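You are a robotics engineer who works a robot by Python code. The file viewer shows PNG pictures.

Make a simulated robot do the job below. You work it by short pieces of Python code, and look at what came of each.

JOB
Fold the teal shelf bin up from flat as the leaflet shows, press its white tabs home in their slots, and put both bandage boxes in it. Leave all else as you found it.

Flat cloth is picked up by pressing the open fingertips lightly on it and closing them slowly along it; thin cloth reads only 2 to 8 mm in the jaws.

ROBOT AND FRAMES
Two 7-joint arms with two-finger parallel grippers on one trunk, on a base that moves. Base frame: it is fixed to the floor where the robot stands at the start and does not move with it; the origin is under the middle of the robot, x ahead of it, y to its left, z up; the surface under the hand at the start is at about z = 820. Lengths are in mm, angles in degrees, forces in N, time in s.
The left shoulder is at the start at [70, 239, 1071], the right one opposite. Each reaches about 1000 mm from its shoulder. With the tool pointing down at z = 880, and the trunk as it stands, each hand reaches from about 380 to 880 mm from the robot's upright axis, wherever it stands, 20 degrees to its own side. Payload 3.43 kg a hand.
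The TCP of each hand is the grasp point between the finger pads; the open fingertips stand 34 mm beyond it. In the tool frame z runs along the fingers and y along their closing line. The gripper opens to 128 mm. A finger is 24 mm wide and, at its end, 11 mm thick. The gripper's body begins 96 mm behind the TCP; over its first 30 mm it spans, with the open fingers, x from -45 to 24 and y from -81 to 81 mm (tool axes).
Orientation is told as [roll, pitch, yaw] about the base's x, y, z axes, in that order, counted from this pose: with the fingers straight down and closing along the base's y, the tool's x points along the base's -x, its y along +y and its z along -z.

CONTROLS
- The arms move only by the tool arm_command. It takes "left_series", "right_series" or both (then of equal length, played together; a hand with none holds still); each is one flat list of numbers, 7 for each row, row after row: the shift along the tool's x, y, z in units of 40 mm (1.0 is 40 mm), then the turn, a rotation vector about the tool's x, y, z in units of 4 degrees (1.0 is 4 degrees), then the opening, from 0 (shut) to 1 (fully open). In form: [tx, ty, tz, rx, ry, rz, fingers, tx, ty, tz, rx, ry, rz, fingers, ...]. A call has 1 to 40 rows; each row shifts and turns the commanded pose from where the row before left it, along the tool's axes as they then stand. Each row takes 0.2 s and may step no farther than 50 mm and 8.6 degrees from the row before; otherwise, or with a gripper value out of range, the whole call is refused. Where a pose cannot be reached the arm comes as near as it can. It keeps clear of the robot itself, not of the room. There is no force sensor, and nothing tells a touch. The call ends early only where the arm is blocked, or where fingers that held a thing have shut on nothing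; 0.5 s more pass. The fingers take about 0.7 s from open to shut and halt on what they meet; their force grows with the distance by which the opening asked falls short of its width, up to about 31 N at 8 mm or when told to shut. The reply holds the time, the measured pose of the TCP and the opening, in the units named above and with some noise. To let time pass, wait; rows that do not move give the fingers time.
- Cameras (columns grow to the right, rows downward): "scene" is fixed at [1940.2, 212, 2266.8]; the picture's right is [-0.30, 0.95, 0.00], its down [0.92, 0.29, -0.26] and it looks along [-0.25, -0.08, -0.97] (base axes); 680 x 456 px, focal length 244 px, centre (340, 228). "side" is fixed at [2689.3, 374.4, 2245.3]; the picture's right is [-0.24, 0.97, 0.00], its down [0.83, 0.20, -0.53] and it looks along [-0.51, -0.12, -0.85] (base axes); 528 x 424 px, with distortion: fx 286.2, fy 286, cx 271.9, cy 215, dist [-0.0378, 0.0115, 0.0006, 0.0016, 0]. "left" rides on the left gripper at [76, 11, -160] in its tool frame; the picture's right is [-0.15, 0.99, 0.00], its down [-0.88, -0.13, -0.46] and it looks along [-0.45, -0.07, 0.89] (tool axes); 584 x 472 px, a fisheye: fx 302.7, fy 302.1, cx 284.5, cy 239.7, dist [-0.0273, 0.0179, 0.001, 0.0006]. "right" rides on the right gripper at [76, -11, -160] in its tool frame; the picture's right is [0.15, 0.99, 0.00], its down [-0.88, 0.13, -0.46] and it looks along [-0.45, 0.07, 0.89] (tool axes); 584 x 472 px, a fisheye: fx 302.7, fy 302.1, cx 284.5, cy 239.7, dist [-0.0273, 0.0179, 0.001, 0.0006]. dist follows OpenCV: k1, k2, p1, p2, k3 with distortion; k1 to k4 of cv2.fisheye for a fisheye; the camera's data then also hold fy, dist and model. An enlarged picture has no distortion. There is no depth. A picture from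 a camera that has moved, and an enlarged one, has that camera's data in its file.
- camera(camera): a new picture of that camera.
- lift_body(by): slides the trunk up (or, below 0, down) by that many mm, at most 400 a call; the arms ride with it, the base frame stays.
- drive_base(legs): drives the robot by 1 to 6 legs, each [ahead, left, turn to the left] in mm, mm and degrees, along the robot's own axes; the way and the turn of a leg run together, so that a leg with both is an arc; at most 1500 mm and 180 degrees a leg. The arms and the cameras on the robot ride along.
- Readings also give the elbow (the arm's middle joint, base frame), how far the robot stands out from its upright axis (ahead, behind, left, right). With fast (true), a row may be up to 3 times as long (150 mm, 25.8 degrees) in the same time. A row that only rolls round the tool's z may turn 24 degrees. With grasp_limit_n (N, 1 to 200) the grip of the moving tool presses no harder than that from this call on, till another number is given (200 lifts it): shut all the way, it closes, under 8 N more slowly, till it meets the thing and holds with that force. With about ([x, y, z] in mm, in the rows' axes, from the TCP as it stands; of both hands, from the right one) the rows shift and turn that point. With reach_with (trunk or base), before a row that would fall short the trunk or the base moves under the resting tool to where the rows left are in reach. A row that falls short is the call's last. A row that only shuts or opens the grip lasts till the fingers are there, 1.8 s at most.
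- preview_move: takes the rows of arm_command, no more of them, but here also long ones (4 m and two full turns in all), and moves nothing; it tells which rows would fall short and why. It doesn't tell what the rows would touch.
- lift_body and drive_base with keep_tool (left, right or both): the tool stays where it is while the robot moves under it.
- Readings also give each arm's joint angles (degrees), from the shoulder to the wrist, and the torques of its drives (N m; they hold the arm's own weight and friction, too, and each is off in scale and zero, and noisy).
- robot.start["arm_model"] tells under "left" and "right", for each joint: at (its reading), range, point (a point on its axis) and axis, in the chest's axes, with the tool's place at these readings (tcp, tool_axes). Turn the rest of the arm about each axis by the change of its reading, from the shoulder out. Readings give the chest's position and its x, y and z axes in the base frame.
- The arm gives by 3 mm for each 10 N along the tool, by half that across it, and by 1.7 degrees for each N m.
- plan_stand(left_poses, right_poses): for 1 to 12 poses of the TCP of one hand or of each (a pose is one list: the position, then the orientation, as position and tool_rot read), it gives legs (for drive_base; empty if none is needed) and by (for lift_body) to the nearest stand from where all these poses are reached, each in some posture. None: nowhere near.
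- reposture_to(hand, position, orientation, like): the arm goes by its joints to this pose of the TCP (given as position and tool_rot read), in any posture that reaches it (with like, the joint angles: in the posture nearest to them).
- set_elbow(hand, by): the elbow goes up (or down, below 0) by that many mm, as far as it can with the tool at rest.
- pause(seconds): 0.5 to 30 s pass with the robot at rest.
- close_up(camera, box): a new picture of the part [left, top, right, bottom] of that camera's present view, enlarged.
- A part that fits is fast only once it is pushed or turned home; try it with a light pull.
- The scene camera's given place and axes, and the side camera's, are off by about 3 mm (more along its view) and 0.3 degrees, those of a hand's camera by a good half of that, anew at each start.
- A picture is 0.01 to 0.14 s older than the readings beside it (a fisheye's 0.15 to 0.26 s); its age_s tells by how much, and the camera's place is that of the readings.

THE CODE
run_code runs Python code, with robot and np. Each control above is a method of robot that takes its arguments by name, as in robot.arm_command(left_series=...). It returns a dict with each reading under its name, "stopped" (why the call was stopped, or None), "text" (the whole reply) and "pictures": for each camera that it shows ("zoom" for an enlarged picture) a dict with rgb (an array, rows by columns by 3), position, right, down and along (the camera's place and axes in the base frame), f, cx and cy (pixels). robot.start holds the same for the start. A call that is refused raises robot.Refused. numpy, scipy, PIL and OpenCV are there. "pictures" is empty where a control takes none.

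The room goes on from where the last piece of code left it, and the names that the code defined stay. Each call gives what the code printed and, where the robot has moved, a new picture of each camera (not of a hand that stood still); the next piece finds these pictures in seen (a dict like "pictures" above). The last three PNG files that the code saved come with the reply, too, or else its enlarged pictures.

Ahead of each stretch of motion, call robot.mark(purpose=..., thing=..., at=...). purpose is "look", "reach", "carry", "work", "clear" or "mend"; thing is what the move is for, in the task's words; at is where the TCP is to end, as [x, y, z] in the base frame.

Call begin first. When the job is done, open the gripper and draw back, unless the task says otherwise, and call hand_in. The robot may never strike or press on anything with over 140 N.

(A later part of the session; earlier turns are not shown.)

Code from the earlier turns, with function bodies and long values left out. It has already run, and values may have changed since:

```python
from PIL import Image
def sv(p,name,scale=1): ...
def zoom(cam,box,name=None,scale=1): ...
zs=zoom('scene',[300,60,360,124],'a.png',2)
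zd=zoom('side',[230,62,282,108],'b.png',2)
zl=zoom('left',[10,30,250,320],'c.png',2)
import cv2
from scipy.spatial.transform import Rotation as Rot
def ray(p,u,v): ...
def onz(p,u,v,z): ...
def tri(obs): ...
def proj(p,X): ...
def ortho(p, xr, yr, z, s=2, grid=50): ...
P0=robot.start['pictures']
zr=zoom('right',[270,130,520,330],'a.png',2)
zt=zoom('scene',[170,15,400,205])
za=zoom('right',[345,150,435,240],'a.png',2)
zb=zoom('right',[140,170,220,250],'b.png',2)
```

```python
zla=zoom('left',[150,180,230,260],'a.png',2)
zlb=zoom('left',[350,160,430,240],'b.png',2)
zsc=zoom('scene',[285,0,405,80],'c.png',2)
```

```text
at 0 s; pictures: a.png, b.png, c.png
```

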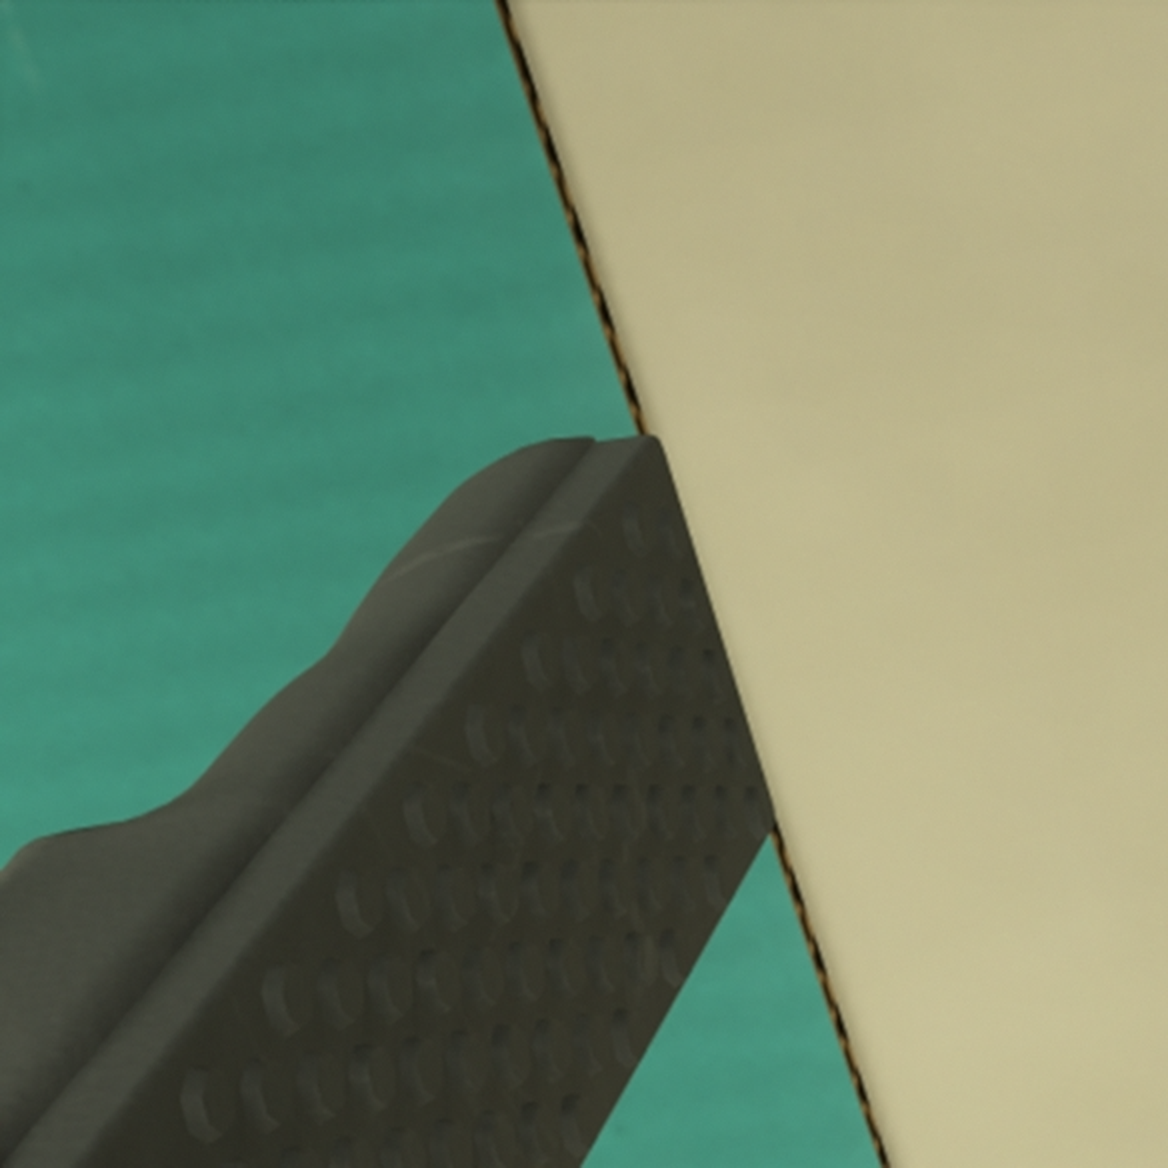

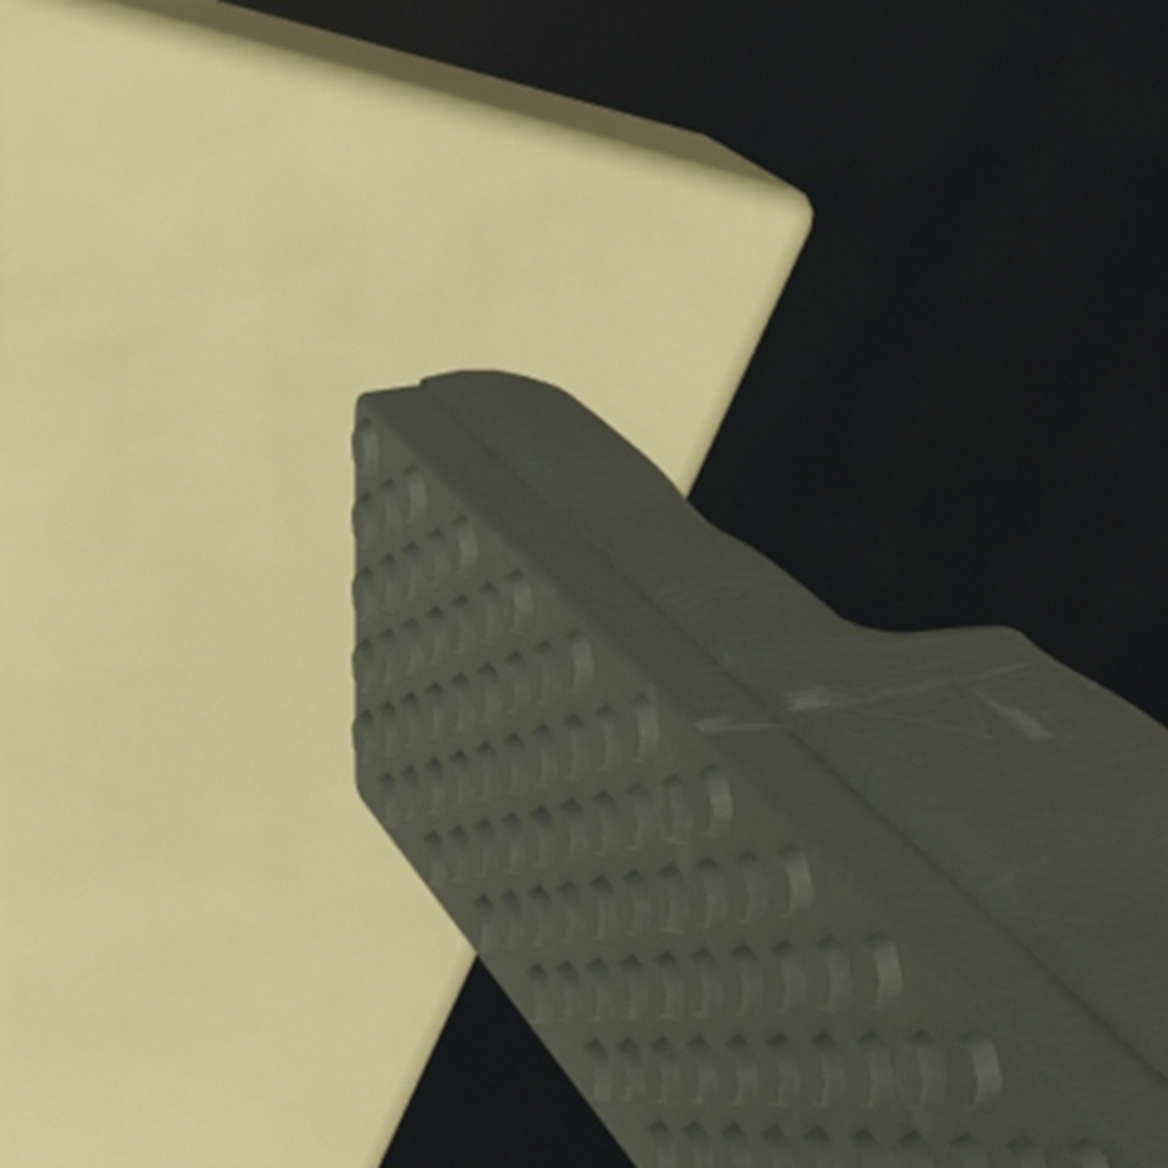

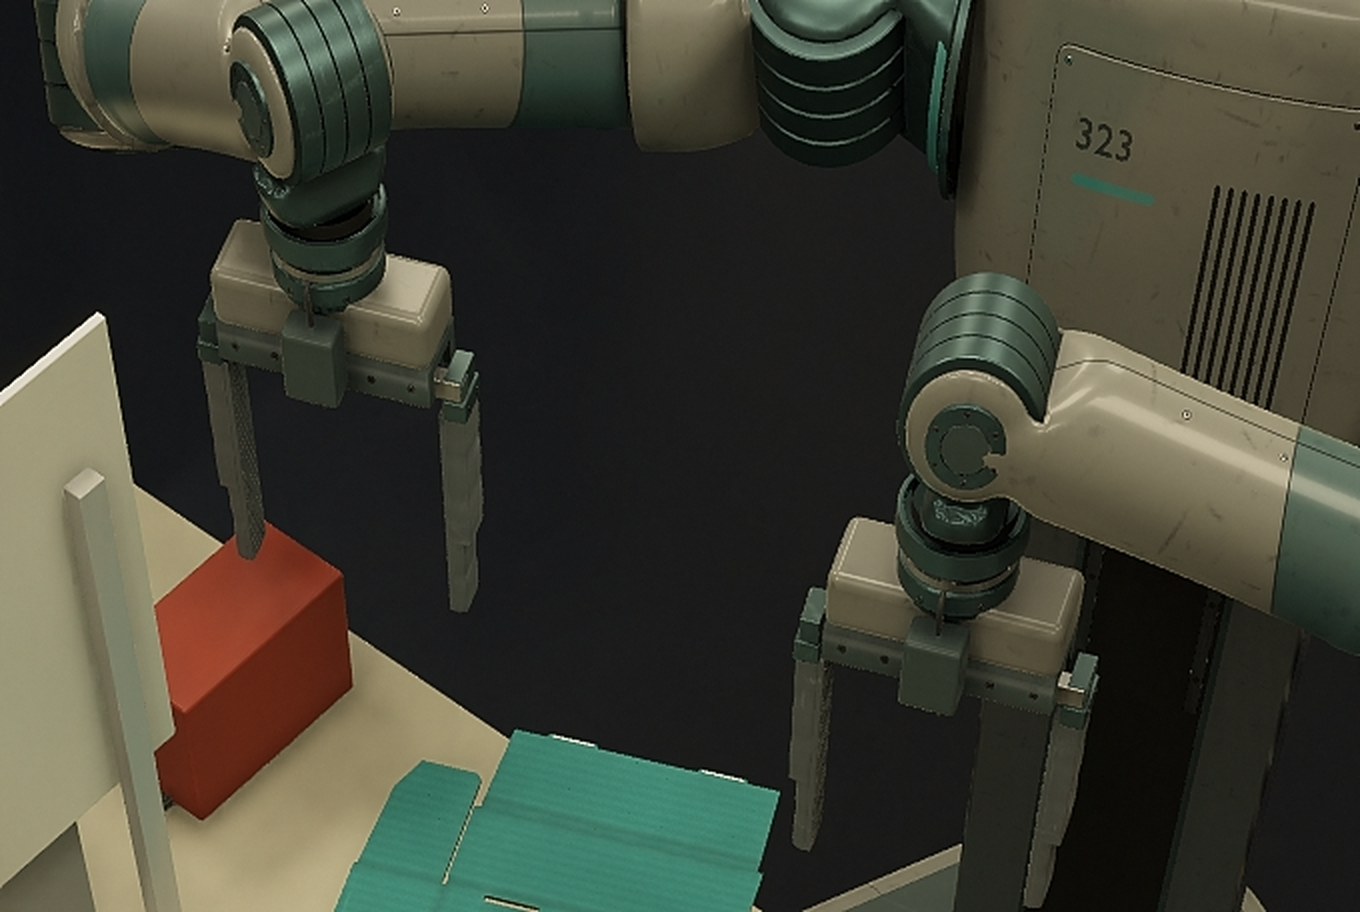

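```python
from scipy.optimize import least_squares
np.set_printoptions(precision=1,suppress=True,linewidth=160)
R0=np.diag([-1.,1,-1])
def Rtool(rpy): return Rot.from_euler('xyz',rpy,degrees=True).as_matrix()@R0
def rpy_of(R): return Rot.from_matrix(R@R0.T).as_euler('xyz',degrees=True)
S=robot.start
r=robot.camera(camera='left'); print(r['text'], r.keys())
obs={
'c1':dict(s=(686,63),d=(487,114),l=(431,651),r=(383,362)),
'c2':dict(s=(1019,141),d=(854,161),l=(714,589),r=(986,440)),
'ncr':dict(s=(997,244),d=(838,244),l=(771,719),r=(896,643)),
's1l':dict(s=(648,271),d=(458,281),l=(586,869),r=(336,765)),
's1r':dict(s=(717,286),d=(534,290),l=(633,860)),
's2l':dict(s=(840,317),d=(671,309),l=(719,846)),
's2r':dict(s=(908,332),d=(747,318),l=(767,837)),
'ear1':dict(s=(570,101),d=(362,150),l=(406,745),r=(181,479)),
'ear2':dict(s=(534,133),d=(327,175),l=(415,786),r=(130,549)),
'nnotch':dict(s=(598,255),d=(402,271),l=(548,873),r=(257,748)),
'nwt':dict(s=(483,230),d=(275,255),l=(475,886),r=(79,730)),
's3l':dict(s=(553,522),d=(367,488)),'s3r':dict(s=(622,538),d=(445,497)),
's4l':dict(s=(748,570),d=(586,519)),'s4r':dict(s=(818,587),d=(665,528)),
'c4':dict(s=(780,823),d=(638,728)),'fnotch':dict(s=(494,519),d=(303,489)),'fwt':dict(s=(380,490),d=(174,470)),'fcr':dict(s=(833,718),d=(691,636)),
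}
cams=dict(s=zs,d=zd,l=zl,r=zr)
def corr(p,c):
    # c: shift (camera axes) and small turn (camera axes, degrees)
    q=dict(p);R=np.array([p['right'],p['down'],p['along']],float).T
    q['position']=np.array(p['position'])+R@c[:3]
    R2=R@Rot.from_rotvec(np.radians(c[3:])).as_matrix()
    q['right'],q['down'],q['along']=R2.T
    return q
tips=[('r',za,(378,793),(12,64,34)),('r',za,(280,1115),(-12,64,34)),('r',zb,(804,270),(12,-64,34)),('r',zb,(804,680),(-12,-64,34)),
('l',zla,(659,435),(12,-64,34)),('l',zla,(776,820),(-12,-64,34)),('l',zlb,(357,394),(12,64,34)),('l',zlb,(357,790),(-12,64,34))]
for h,p,uv,t in tips:
    n='left' if h=='l' else 'right';Rt=Rtool(S[n+'_tool_rot']);o,d=ray(p,uv[0]/2,uv[1]/2)
    o=Rt.T@(o-np.array(S[n+'_position']));d=Rt.T@d
    print(h,t,o,o+d*(34-o[2])/d[2])
names=list(obs)
def res(x):
    C={k:x[6*i:6*i+6] for i,k in enumerate('sdlr')};z0=x[24];X=x[25:].reshape(-1,3);out=[]
    for k in 'sd': out+=list(C[k]/np.array([3,3,5,.3,.3,.3]))
    for k in 'lr': out+=list(C[k]/np.array([1.2,1.2,2,.15,.15,.15]))
    Q={k:corr(cams[k],C[k]) for k in C}
    for n,Xi in zip(names,X):
        for k,uv in obs[n].items(): out+=list((proj(Q[k],Xi)[0]-np.array(uv)/2)/0.6)
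        out.append((Xi[2]-z0)/(0.3 if n[0]=='s' or 'notch' in n else 3))
    return np.array(out)
x0=np.r_[np.zeros(24),820,np.concatenate([onz(zs,obs[n]['s'][0]/2,obs[n]['s'][1]/2,820) for n in names])]
sol=least_squares(res,x0);x=sol.x
print(sol.cost,np.round(x[:24].reshape(4,6),2).tolist(),x[24])
for n,Xi in zip(names,x[25:].reshape(-1,3)): print(n,Xi)
CC={k:x[6*i:6*i+6] for i,k in enumerate(['scene','side','left','right'])}
```

```text
taken dict_keys(['stopped', 'text', 'taken', 'pictures'])
r (12, 64, 34) [  75.1  -10.4 -158.9] [10.7 65.8 34. ]
r (-12, 64, 34) [  75.1  -10.4 -158.9] [-12.7  66.   34. ]
r (12, -64, 34) [  75.1  -10.4 -158.9] [ 10.8 -63.6  34. ]
r (-12, -64, 34) [  75.1  -10.4 -158.9] [-12.9 -63.5  34. ]
l (12, -64, 34) [  76.    10.9 -159.9] [ 12.8 -63.9  34. ]
l (-12, -64, 34) [  76.    10.9 -159.9] [-10.5 -64.1  34. ]
l (12, 64, 34) [  76.    10.9 -159.9] [12.5 65.1 34. ]
l (-12, 64, 34) [  76.    10.9 -159.9] [-10.7  65.   34. ]
9.79242776777039 [[-0.07, 0.3, 0.75, 0.03, 0.1, 0.07], [0.19, -0.71, -1.37, 0.15, -0.02, 0.06], [-0.21, 0.84, 0.47, -0.05, 0.03, -0.17], [0.42, -0.76, -0.14, 0.07, -0.04, 0.02]] 821.9296432062853
c1 [ 378.6 -350.7  821.9]
c2 [ 374.9 -169.1  821.8]
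ncr [ 441.7 -160.7  821.2]
s1l [ 513.6 -327.3  822. ]
s1r [ 512.  -290.5  821.9]
s2l [ 511.6 -224.4  821.9]
s2r [ 510.3 -188.2  822. ]
ear1 [ 421.2 -400.7  821.9]
ear2 [ 445.4 -411.8  821.9]
nnotch [ 511.3 -355.6  821.8]
nwt [ 513.2 -416.9  821.4]
s3l [ 676.6 -324.2  821.9]
s3r [ 675.1 -287.9  822. ]
s4l [ 675.1 -221.7  821.9]
s4r [ 673.9 -185.3  822. ]
c4 [ 811.9 -161.6  820.9]
fnotch [ 683.8 -352.6  821.9]
fwt [ 684.1 -413.5  821.9]
fcr [ 746.6 -154.6  822.3]
at 0 s; pictures: none, as the robot has not moved
```

```python
def zoom(cam,box,name=None,scale=1):
    r=robot.close_up(camera=cam,box=[float(b) for b in box]); z=corr(r['pictures']['zoom'],CC[cam])
    if name: sv(z,name,scale)
    return z
def rect(p,O,ex,ey,xr,yr,s=3,grid=20):
    # picture: right = ex, up = ey
    xs=np.arange(xr[0],xr[1],1/s)+0.5/s;ys=np.arange(yr[1],yr[0],-1/s)-0.5/s
    X,Y=np.meshgrid(xs,ys)
    W=np.array(O)+X.reshape(-1,1)*np.array(ex)+Y.reshape(-1,1)*np.array(ey)
    uv=(proj(p,W)-0.5).astype(np.float32)
    im=cv2.remap(p['rgb'],uv[:,0].reshape(X.shape),uv[:,1].reshape(X.shape),cv2.INTER_CUBIC)
    if grid:
        g=im.copy()
        for x in range(int(np.ceil(xr[0]/grid))*grid,int(xr[1]),grid):
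            c=int((x-xr[0])*s);cv2.line(g,(c,0),(c,im.shape[0]),(255,255,0),1)
        for y in range(int(np.ceil(yr[0]/grid))*grid,int(yr[1]),grid):
            r=int((yr[1]-y)*s);cv2.line(g,(0,r),(im.shape[1],r),(255,255,0),1)
        im=cv2.addWeighted(im,0.7,g,0.3,0)
        for x in range(int(np.ceil(xr[0]/grid))*grid,int(xr[1]),grid): cv2.putText(im,str(x),(int((x-xr[0])*s)+2,12),0,0.4,(255,0,0),1)
        for y in range(int(np.ceil(yr[0]/grid))*grid,int(yr[1]),grid): cv2.putText(im,str(y),(2,int((yr[1]-y)*s)-2),0,0.4,(255,0,0),1)
    return im
th=np.radians(1.05);eb=np.array([np.cos(th),np.sin(th),0]);ea=np.array([-np.sin(th),np.cos(th),0]);O=np.array([597.6,-354.1,821.9])
zsC=corr(zs,CC['scene']);zrC=corr(zr,CC['right']);zlC=corr(zl,CC['left'])
Image.fromarray(rect(zsC,O,eb,ea,(-240,240),(-80,220),s=3)).save('a.png')
zr2=zoom('right',[285,150,440,305])
Image.fromarray(rect(zr2,O,eb,ea,(-235,-55),(-75,80),s=7,grid=10)).save('b.png')
zA=zoom('scene',[225,20,390,200]);zB=zoom('side',[170,25,310,160])
im=np.zeros((456,680+528,3),np.uint8);im[:,:680]=zA['rgb'];im[:425,680:]=zB['rgb']
Image.fromarray(im).resize((1812,684),Image.LANCZOS).save('c.png')
print('table corner',onz(corr(zlb,CC['left']),815/2,203/2,818))
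print('edge',onz(zrC,0,125/2,818),onz(zrC,372/2,374/2,818),onz(zrC,868/2,703/2,818),onz(zrC,1168/2,897/2,818),onz(corr(zlb,CC['left']),382/2,1168/2,818))
```

```text
table corner [578.2 110.1 818. ]
edge [ 334.7 -466.1  818. ] [ 383.2 -351.7  818. ] [ 465.6 -155.2  818. ] [528.   -2.8 818. ] [674.7  70.5 818. ]
at 0 s; pictures: a.png, b.png, c.png
```

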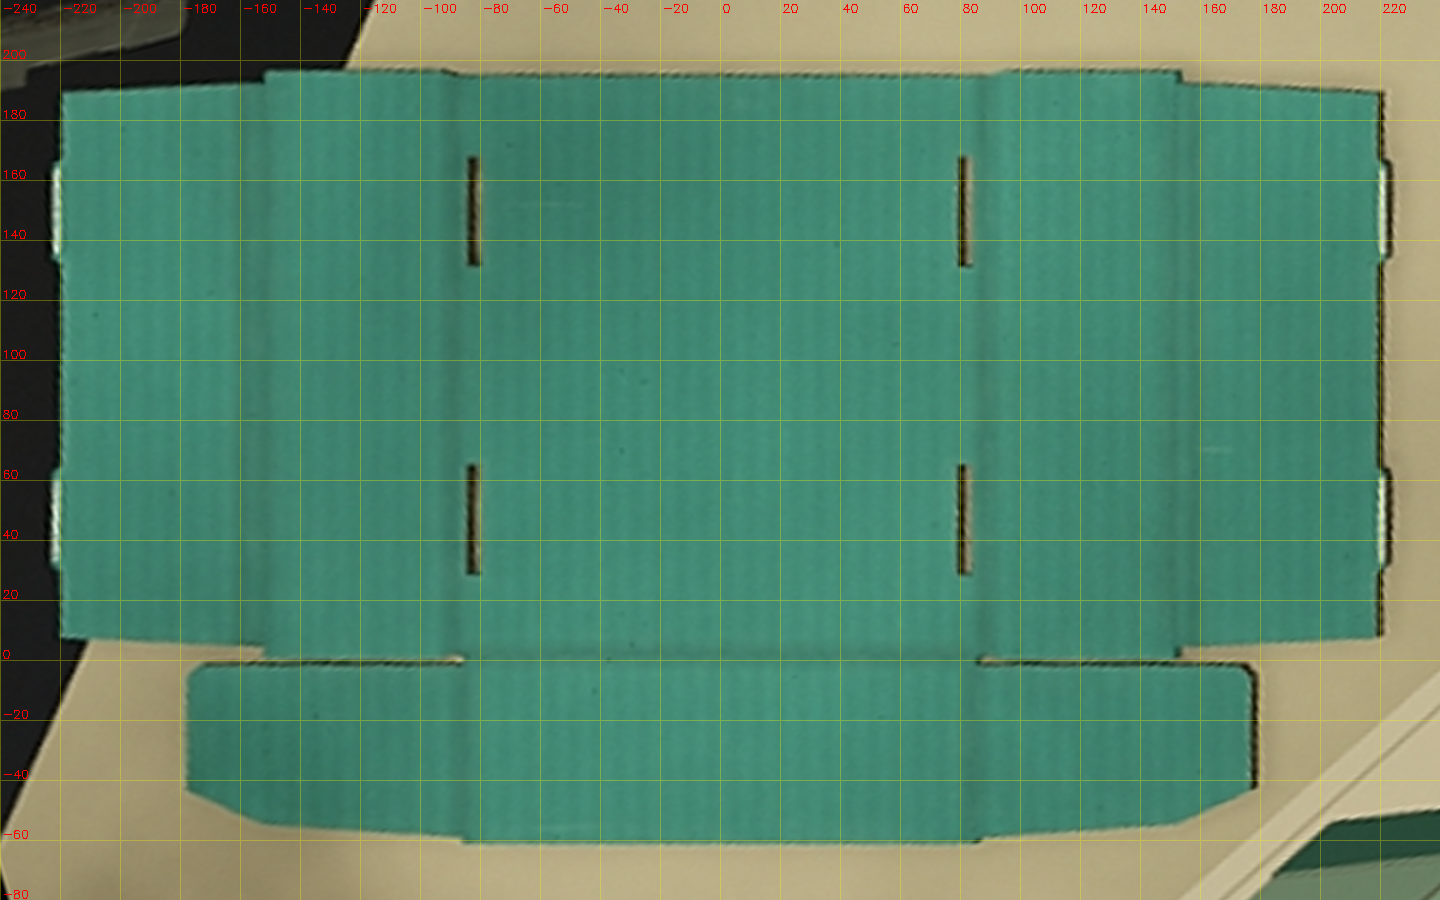

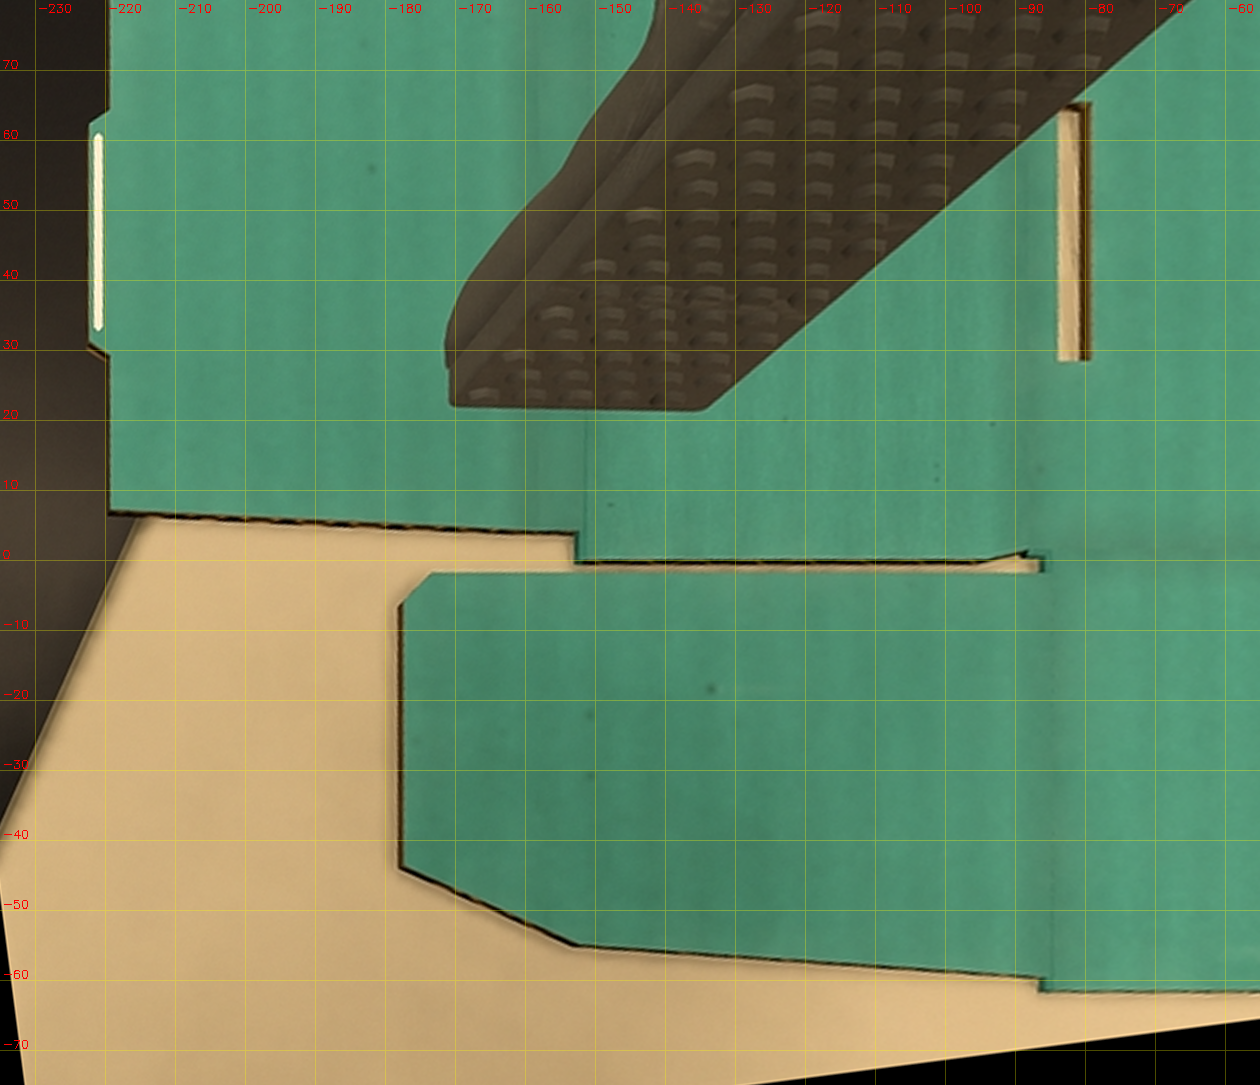

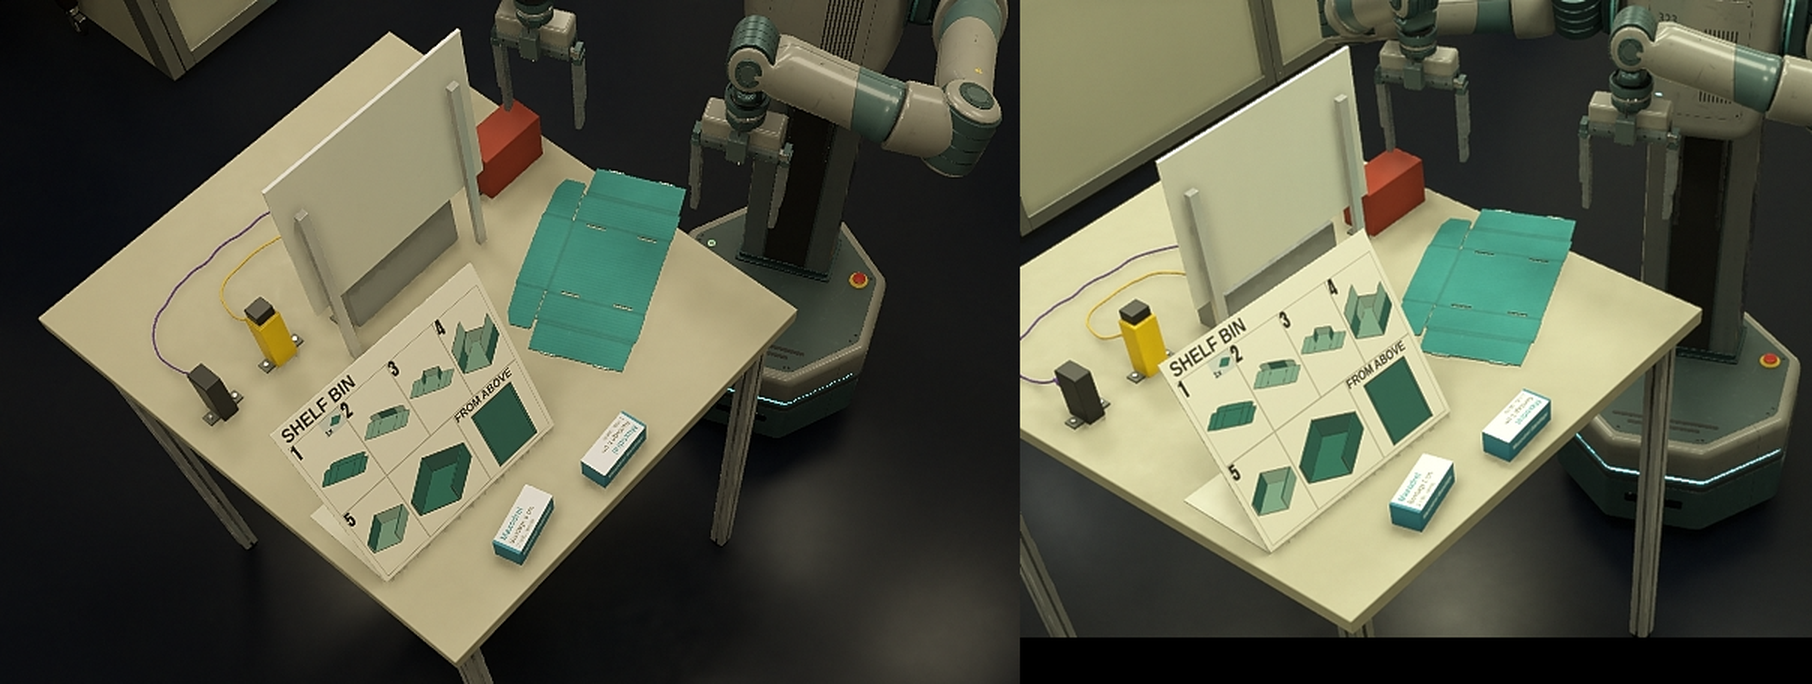

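```python
for n,a,b in [('board near top',(459,29),(326,46)),('board far top',(263,191),(137,161)),('leaf top near',(471,263),(344,229)),('leaf bot near',(554,427),(430,413)),('leaf top far',(270,437),(141,370)),('leaf bot far',(387,581),(250,551)),
 ('b1',(624,411),(506,390)),('b1',(646,428),(533,400)),('b1',(603,479),(490,443)),('b1',(581,463),(462,431)),
 ('b2',(529,485),(406,454)),('b2',(554,496),(434,460)),('b2',(517,550),(399,509)),('b2',(492,539),(370,501)),('tab corner',(797,311),(682,309)),('tab far',(457,662),(333,624))]:
    print(n,tri([(zA,a[0]/1.5,a[1]/1.5),(zB,b[0]/1.5,b[1]/1.5)]))
print('leg',onz(zA,481/1.5,243/1.5,819),'red',onz(zA,490/1.5,197/1.5,819),onz(zA,542/1.5,151/1.5,819),'table leg',onz(zA,719/1.5,545/1.5,0))
sc=corr(P0['scene'],CC['scene'])
Image.fromarray(ortho(sc,(-1200,2400),(-1400,1800),0,s=0.3,grid=200)).save('a.png')
zoom('scene',[340,0,680,228],'b.png',2)
```

```text
board near top (array([ 565.3, -504.2, 1177.8]), [1.3, 1.3])
board far top (array([ 952.9, -666. , 1180.5]), [0.2, 0.2])
leaf top near (array([ 899. , -377.7, 1085.3]), [0.1, 0.1])
leaf bot near (array([ 964.1, -242.2,  824.6]), [0.4, 0.4])
leaf top far (array([1278.9, -553.2, 1079.5]), [2.3, 2.3])
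leaf bot far (array([1341.4, -416.1,  828.5]), [1.0, 1.0])
b1 (array([ 916.3, -124.3,  855. ]), [0.1, 0.1])
b1 (array([946.6, -72.6, 867.5]), [1.7, 1.7])
b1 (array([1068. , -112.2,  871.2]), [1.8, 1.8])
b1 (array([1048.9, -160.8,  869.8]), [0.7, 0.7])
b2 (array([1110.9, -235.4,  860.2]), [0.8, 0.8])
b2 (array([1123. , -185.3,  868.1]), [0.9, 0.9])
b2 (array([1236.1, -210.7,  863. ]), [1.5, 1.5])
b2 (array([1229. , -258.6,  862.5]), [0.9, 0.9])
tab corner (array([588.1, 111.5, 823.4]), [0.2, 0.2])
tab far (array([1439.3, -254.6,  811. ]), [0.4, 0.4])
leg [ 614.1 -508.6  819. ] red [ 504.6 -529.5  819. ] [ 365.7 -469.7  819. ] table leg [623.8  47.1   0. ]
at 0 s; pictures: a.png, b.png
```

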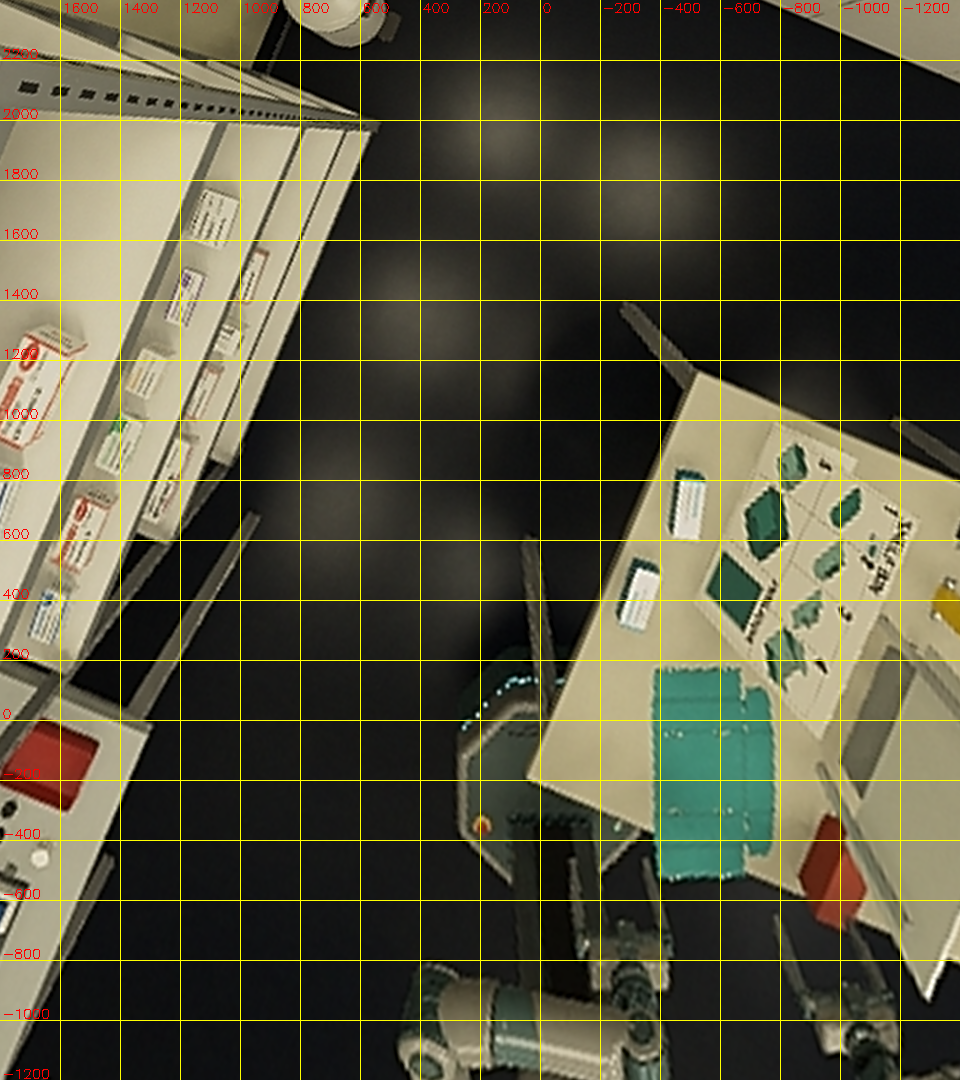

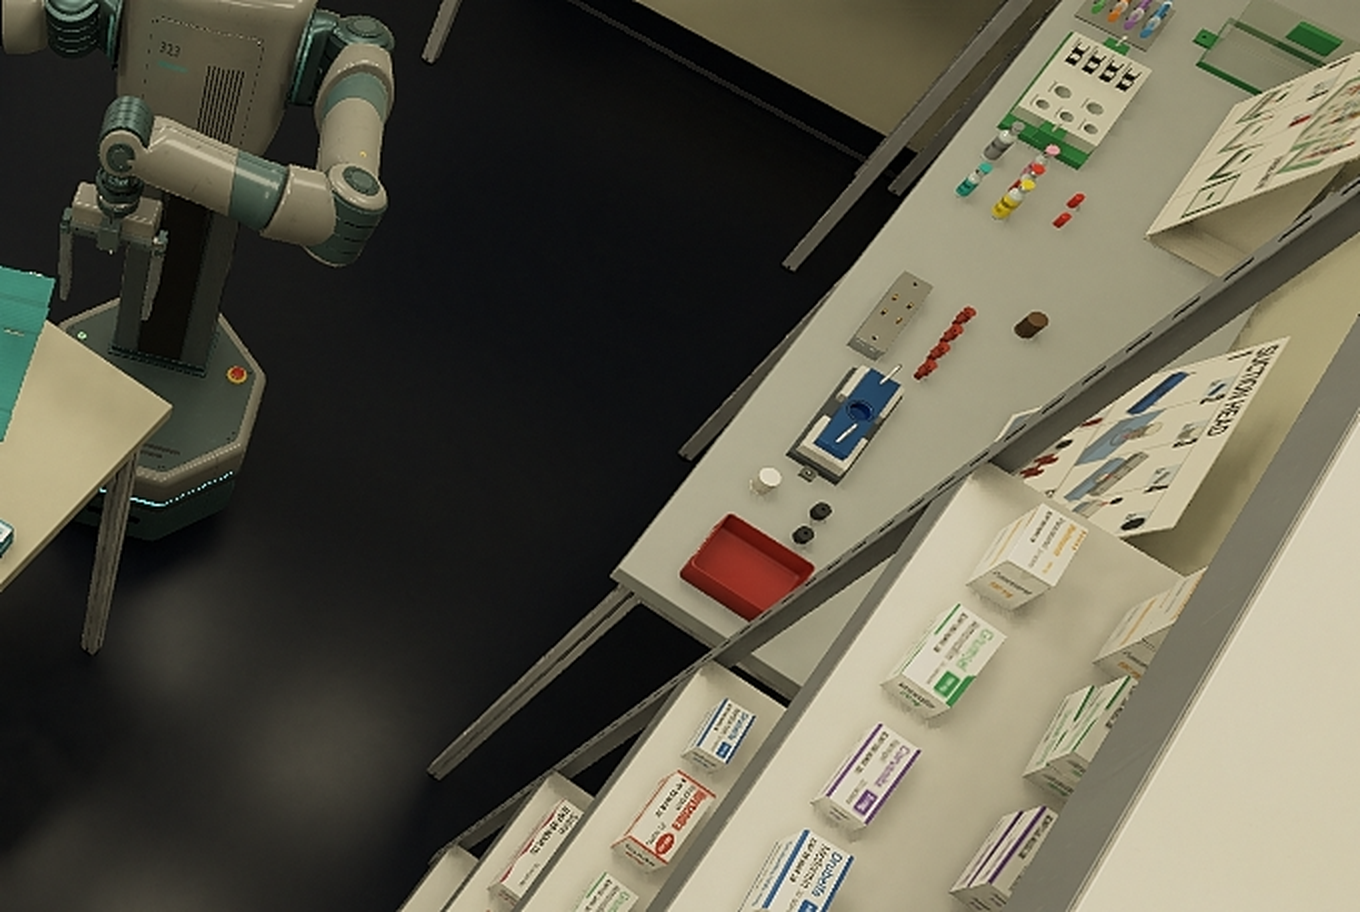

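```python
zscC=corr(zsc,CC['scene'])
def height_above(p,uv,xy):
    o,d=ray(p,*uv);t=((np.array(xy)-o[:2])@d[:2])/(d[:2]@d[:2]);return o+d*t
b=onz(zscC,353/2,685/2,819);print('red',b,height_above(zscC,(343/2,573/2),b[:2]))
print('red tri',tri([(zscC,343/2,573/2),(zlC,257/2,675/2)]),tri([(zscC,185/2,712/2),(zlC,187/2,938/2)]))
# table frame
E=np.array([[334.7,-466.1],[383.2,-351.7],[465.6,-155.2],[528.,-2.8],[578.2,110.1]])
d=np.linalg.svd(E-E.mean(0))[2][0];d*=np.sign(d[1]);EV=np.r_[d,0];EU=np.array([d[1],-d[0],0]);EZ=np.array([0,0,1.])
print('table yaw',np.degrees(np.arctan2(EU[1],EU[0])),E@EU[:2],E@EV[:2])
TY=np.degrees(np.arctan2(EU[1],EU[0]))
def W(u,v,z): return u*EU+v*EV+z*EZ
def UV(p): p=np.asarray(p);return np.array([p@EU,p@EV,p[2]])
def Rdir(yaw,tilt,roll=0):
    # tool pointing down, its tip tilted by `tilt` toward the heading `yaw`; roll about the tool axis
    return Rot.from_euler('z',yaw,degrees=True).as_matrix()@Rot.from_euler('y',-tilt,degrees=True).as_matrix()@Rot.from_euler('z',roll,degrees=True).as_matrix()@R0
def pose_tip(tip,R): return [float(x) for x in np.r_[np.array(tip)-34*R[:,2],rpy_of(R)]]
v0=110
L=[pose_tip(O+140*ea,Rdir(91,0)),pose_tip(W(600,v0,822),Rdir(TY,0)),pose_tip(W(610,v0-90,940),Rdir(TY,-15))]
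Rr=[pose_tip(W(410,v0,800),Rdir(TY,40)),pose_tip(W(480,v0-140,795),Rdir(TY,45)),pose_tip(W(480,v0+140,795),Rdir(TY,45)),pose_tip(W(445,v0-150,855),Rdir(TY,45)),pose_tip(W(445,v0+150,855),Rdir(TY,45))]
print(robot.plan_stand(left_poses=L,right_poses=Rr)['text'])
print(robot.plan_stand(left_poses=L)['text'])
for p in Rr: print(np.array(p),robot.plan_stand(right_poses=[p])['text'])
zoom('side',[210,0,350,110],'a.png',2)
```

```text
red [ 371.7 -466.   819. ] [ 371.4 -465.3  896.3]
red tri (array([ 364.9, -460. ,  857.4]), [28.9, 28.9]) (array([ 509.5, -522.3,  898. ]), [0.1, 0.1])
table yaw -22.810503795141916 [489.2 489.6 489.4 487.8 490.3] [-299.9 -175.6   37.4  202.1  325.6]
legs: [[225.0, 0.0, 0.0]]
by: 300.0
legs: [[75.0, -150.0, 0.0]]
by: 0.0
[400.4 -49.1 826.    0.  -40.  -22.8] legs: []
by: 0.0
[ 408.7 -204.4  819.     0.   -45.   -22.8] legs: []
by: 200.0
[517.2  53.7 819.    0.  -45.  -22.8] legs: []
by: 0.0
[ 372.5 -200.1  879.     0.   -45.   -22.8] legs: [[-150.0, 0.0, 0.0]]
by: 0.0
[488.8  76.5 879.    0.  -45.  -22.8] legs: []
by: 0.0
at 0 s; pictures: scene, side, a.png
```

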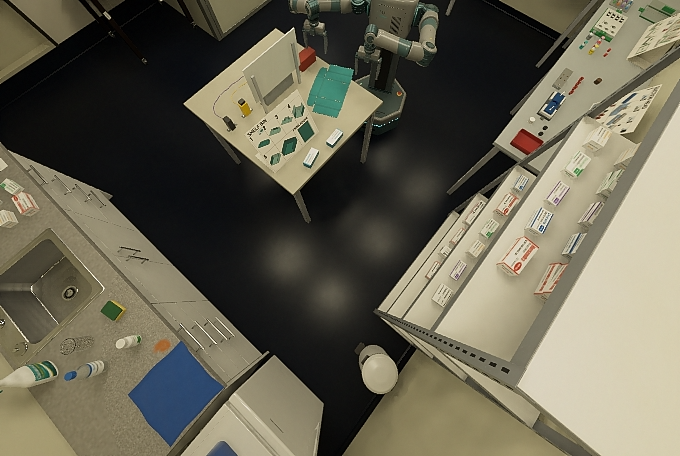

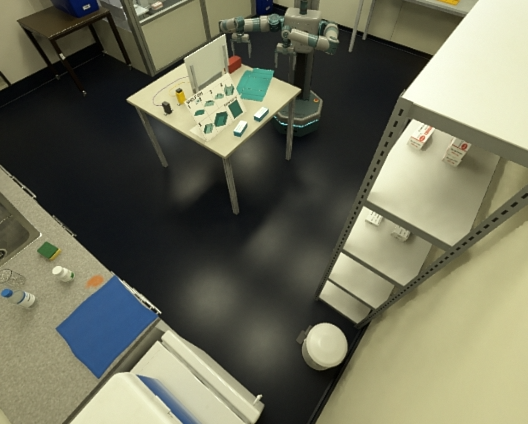

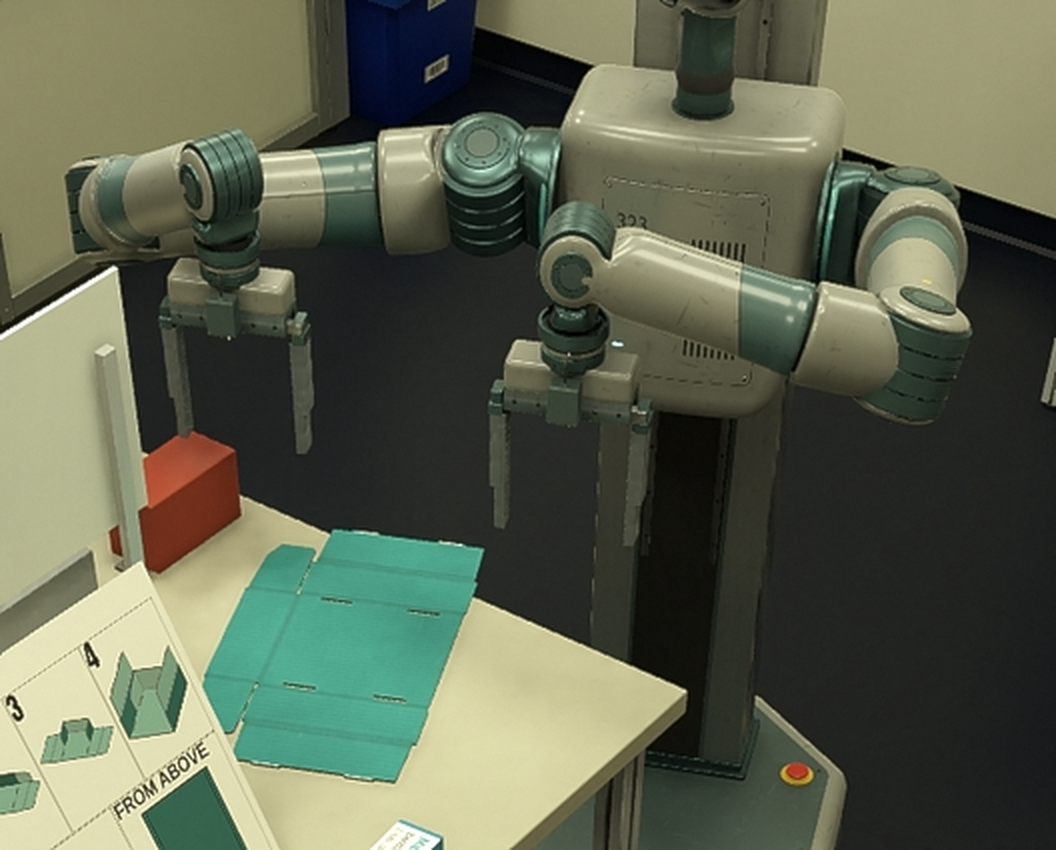

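```python
from scipy.spatial.transform import Slerp
AM=robot.start['arm_model']
ST=dict(robot.start)
CMD={h:[np.array(ST[h+'_position'],float),Rtool(ST[h+'_tool_rot']),1.0] for h in ('left','right')}
def fk(h,q,st=None):
    m=AM[h];R=np.eye(3);t=np.zeros(3);pts=[];axs=[]
    for i in range(7):
        p=np.array(m['point'][i]);a=np.array(m['axis'][i]);a=a/np.linalg.norm(a)
        pts.append(R@p+t);axs.append(R@a)
        Ri=Rot.from_rotvec(a*np.radians(q[i]-m['at'][i])).as_matrix()
        t=t+R@(p-Ri@p);R=R@Ri
    tcp=R@np.array(m['tcp'])+t;Rt=R@np.array(m['tool_axes']).T
    st=st or ST;C=np.array(st['chest axes']).T;c=np.array(st['chest position'])
    return C@tcp+c,C@Rt,np.array(pts)@C.T+c,np.array(axs)@C.T
def rows_from(start,poses):
    p,R=start[0],start[1];out=[]
    for p2,R2,g in poses:
        out+=list(R.T@(np.array(p2)-p)/40)+list(np.degrees(Rot.from_matrix(R.T@R2).as_rotvec())/4)+[float(np.clip(g,0,1))]
        p,R=np.array(p2),R2
    return [float(x) for x in out]
def tipP(tip,R,g): return [np.array(tip,float)-34*R[:,2],R,g]
def as_if(poses,x,y,hd,dz=0):
    # poses as seen from a stand (x,y,hd), put before the robot as it stands now
    x0,y0,h0=ST['robot x, y, heading'];Rz=Rot.from_euler('z',h0-hd,degrees=True).as_matrix()
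    return [[Rz@(p-np.array([x,y,dz]))+np.array([x0,y0,0]),Rz@R,g] for p,R,g in poses]
print('chest',tri([(zscC,1068/2,60/2),(zoom('side',[210,0,350,110]),607/2,182/2)]))
for back in (0,50):
  sx,sy,_=W(-back,0,0)
  Lp=[tipP(O+140*ea,Rdir(91,0),1),tipP(W(600,v0,822),Rdir(TY,0),1),tipP(W(610,v0-100,940),Rdir(TY,-15),1)]
  r=robot.preview_move(left_series=rows_from(CMD['left'],as_if(Lp,sx,sy,TY)));print(back,'L',r['text'])
  Rp=[tipP(W(400,-100,830),Rdir(TY,30),0),tipP(W(410,v0,800),Rdir(TY,35),0),tipP(W(410,v0,860),Rdir(TY,35),0),tipP(W(480,v0,860),Rdir(TY,45),0),tipP(W(440,v0-150,855),Rdir(TY,40),0),tipP(W(520,v0-75,855),Rdir(TY,40),0),tipP(W(440,v0-150,855),Rdir(TY,40),0),tipP(W(440,v0+150,855),Rdir(TY,40),0),tipP(W(520,v0+75,855),Rdir(TY,40),0),tipP(W(480,v0+140,795),Rdir(TY,45),0),tipP(W(480,v0-140,795),Rdir(TY,45),0),tipP(W(460,v0,835),Rdir(TY,0),0)]
  Lh=[tipP(W(600,v0,822),Rdir(TY,-15),1)]*len(Rp)
  r=robot.preview_move(left_series=rows_from(CMD['left'],as_if(Lh,sx,sy,TY)),right_series=rows_from(CMD['right'],as_if(Rp,sx,sy,TY)));print(back,'LR',r['text'])
```

```text
chest (array([ 144.9,  -84.6, 1118.5]), [1.3, 1.3])
0 L every row is in reach
0 LR right hand would fall short: row 1, 2, 3, 4, 5, 6, 7, 8, 9 (row 1: joint 4 at its end (1 is at the shoulder); short by 239.0 mm and 20.0 degrees; the last pose is in reach with the trunk moved by 50.0 mm; with reach_with the robot looks for a place from which the rows are in reach)
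50 L every row is in reach
50 LR right hand would fall short: row 1, 2, 3, 4, 8, 9 (row 1: joint 4 at its end (1 is at the shoulder); short by 211.0 mm and 18.0 degrees; the last pose is in reach with the trunk moved by 150.0 mm; with reach_with the robot looks for a place from which the rows are in reach)
at 0 s; pictures: scene, side, 033_zoom.png
```

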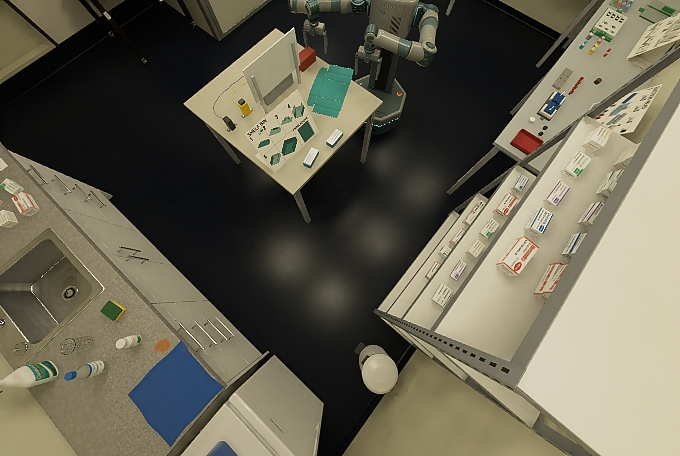

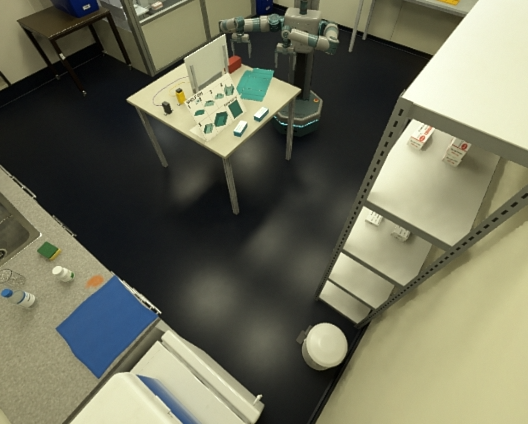

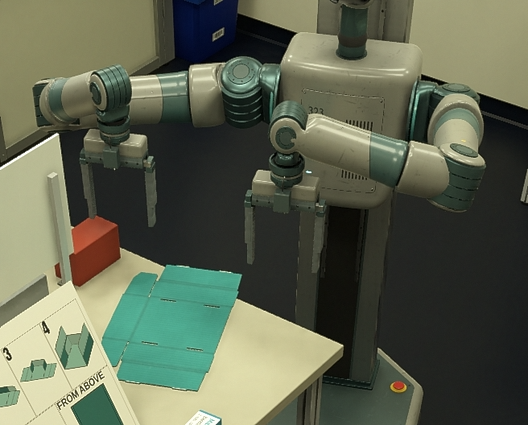

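```python
def trial(su,sv_,hp,v0,dz=0):
    sx,sy,_=W(su,sv_,0);hd=TY+hp
    Lp=[tipP(W(560,120,930),Rdir(-89,15,-100),1),tipP(O+140*ea,Rdir(-89,40,180),1),tipP(W(615,70,822),Rdir(-146,40,180),1),tipP(W(600,v0,822),Rdir(TY-180,40,180),1)]
    Rw=Rdir(TY,45,180)
    Rp=[tipP(W(300,50,900),Rdir(TY,10,-110),0),tipP(W(490,-190,822),Rdir(TY,20,-150),0),tipP(W(370,90,815),Rdir(TY,30,180),0),tipP(W(450,v0+205,815),Rdir(TY,30,180),0),
        tipP(W(410,v0,800),Rw,0),tipP(W(410,v0,860),Rw,0),tipP(W(480,v0,860),Rw,0),tipP(W(440,v0-150,855),Rw,0),tipP(W(520,v0-75,855),Rw,0),tipP(W(440,v0-150,855),Rw,0),tipP(W(440,v0+150,855),Rw,0),tipP(W(520,v0+75,855),Rw,0),tipP(W(480,v0+140,795),Rw,0),tipP(W(480,v0-140,795),Rw,0),
        tipP(W(540,v0-150,930),Rdir(TY,15,180),0),tipP(W(540,v0+150,930),Rdir(TY,15,180),0),tipP(W(540,v0+85,830),Rdir(TY,0,180),0)]
    Lp=Lp+[Lp[-1]]*(len(Rp)-len(Lp))
    r=robot.preview_move(left_series=rows_from(CMD['left'],as_if(Lp,sx,sy,hd,dz)),right_series=rows_from(CMD['right'],as_if(Rp,sx,sy,hd,dz)));print((su,sv_,hp,v0,dz),r['text'])
    Lb=Lp[:4]+[tipP(W(700,v0,950),Rdir(TY-180,30,180),1),tipP([995,-117,835],Rdir(-20-180,0,180),1),tipP([1175,-222,835],Rdir(-12-180,0,180),1),tipP([1175,-222,930],Rdir(-12-180,0,180),1),tipP(W(600,v0-35,835),Rdir(TY-180,0,180),1)]
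    r=robot.preview_move(left_series=rows_from(CMD['left'],as_if(Lb,sx,sy,hd,dz)));print('   boxes',r['text'])
trial(380,720,-75,100)
trial(420,720,-80,100)
trial(460,720,-85,100)
trial(420,720,-80,100,60)
```

```text
(380, 720, -75, 100, 0) left hand would fall short: row 1, 2, 3, 4 (row 1: joint 7 at its end (1 is at the shoulder); short by 18.0 mm and 17.0 degrees; another posture of the arm reaches the last pose; with reach_with the robot looks for a place from which the rows are in reach)
right hand would fall short: row 2, 3 (row 2: the arm is stretched; short by 55.0 mm and 7.0 degrees; the last pose is in reach with the trunk moved by 200.0 mm; with reach_with the robot looks for a place from which the rows are in reach)
   boxes left hand would fall short: row 1, 2, 3, 4 (row 1: joint 7 at its end (1 is at the shoulder); short by 18.0 mm and 17.0 degrees; another posture of the arm reaches the last pose; with reach_with the robot looks for a place from which the rows are in reach)
(420, 720, -80, 100, 0) left hand would fall short: row 1, 2, 3, 4 (row 1: joint 7 at its end (1 is at the shoulder); short by 13.0 mm and 12.0 degrees; another posture of the arm reaches the last pose; with reach_with the robot looks for a place from which the rows are in reach)
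right hand would fall short: row 2, 3 (row 2: the arm is stretched; short by 69.0 mm and 9.0 degrees; the last pose is in reach with the trunk moved by 200.0 mm; with reach_with the robot looks for a place from which the rows are in reach)
   boxes left hand would fall short: row 1, 2, 3, 4 (row 1: joint 7 at its end (1 is at the shoulder); short by 13.0 mm and 12.0 degrees; another posture of the arm reaches the last pose; with reach_with the robot looks for a place from which the rows are in reach)
(460, 720, -85, 100, 0) left hand would fall short: row 1, 2, 3, 4 (row 1: joint 7 at its end (1 is at the shoulder); short by 7.0 mm and 6.0 degrees; another posture of the arm reaches the last pose; with reach_with the robot looks for a place from which the rows are in reach)
right hand would fall short: row 2, 3 (row 2: the arm is stretched; short by 84.0 mm and 11.0 degrees; the last pose is in reach with the trunk moved by 200.0 mm; with reach_with the robot looks for a place from which the rows are in reach)
   boxes left hand would fall short: row 1, 2, 3, 4 (row 1: joint 7 at its end (1 is at the shoulder); short by 7.0 mm and 6.0 degrees; another posture of the arm reaches the last pose; with reach_with the robot looks for a place from which the rows are in reach)
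(420, 720, -80, 100, 60) left hand would fall short: row 1, 2, 3, 4 (row 1: joint 7 at its end (1 is at the shoulder); short by 14.0 mm and 10.0 degrees; another posture of the arm reaches the last pose; with reach_with the robot looks for a place from which the rows are in reach)
right hand would fall short: row 2, 3 (row 2: the arm is stretched; short by 70.0 mm and 9.0 degrees; the last pose is in reach with the trunk moved by 150.0 mm; with reach_with the robot looks for a place from which the rows are in reach)
   boxes left hand would fall short: row 1, 2, 3, 4 (row 1: joint 7 at its end (1 is at the shoulder); short by 14.0 mm and 10.0 degrees; another posture of the arm reaches the last pose; with reach_with the robot looks for a place from which the rows are in reach)
at 0 s; pictures: scene, side
```

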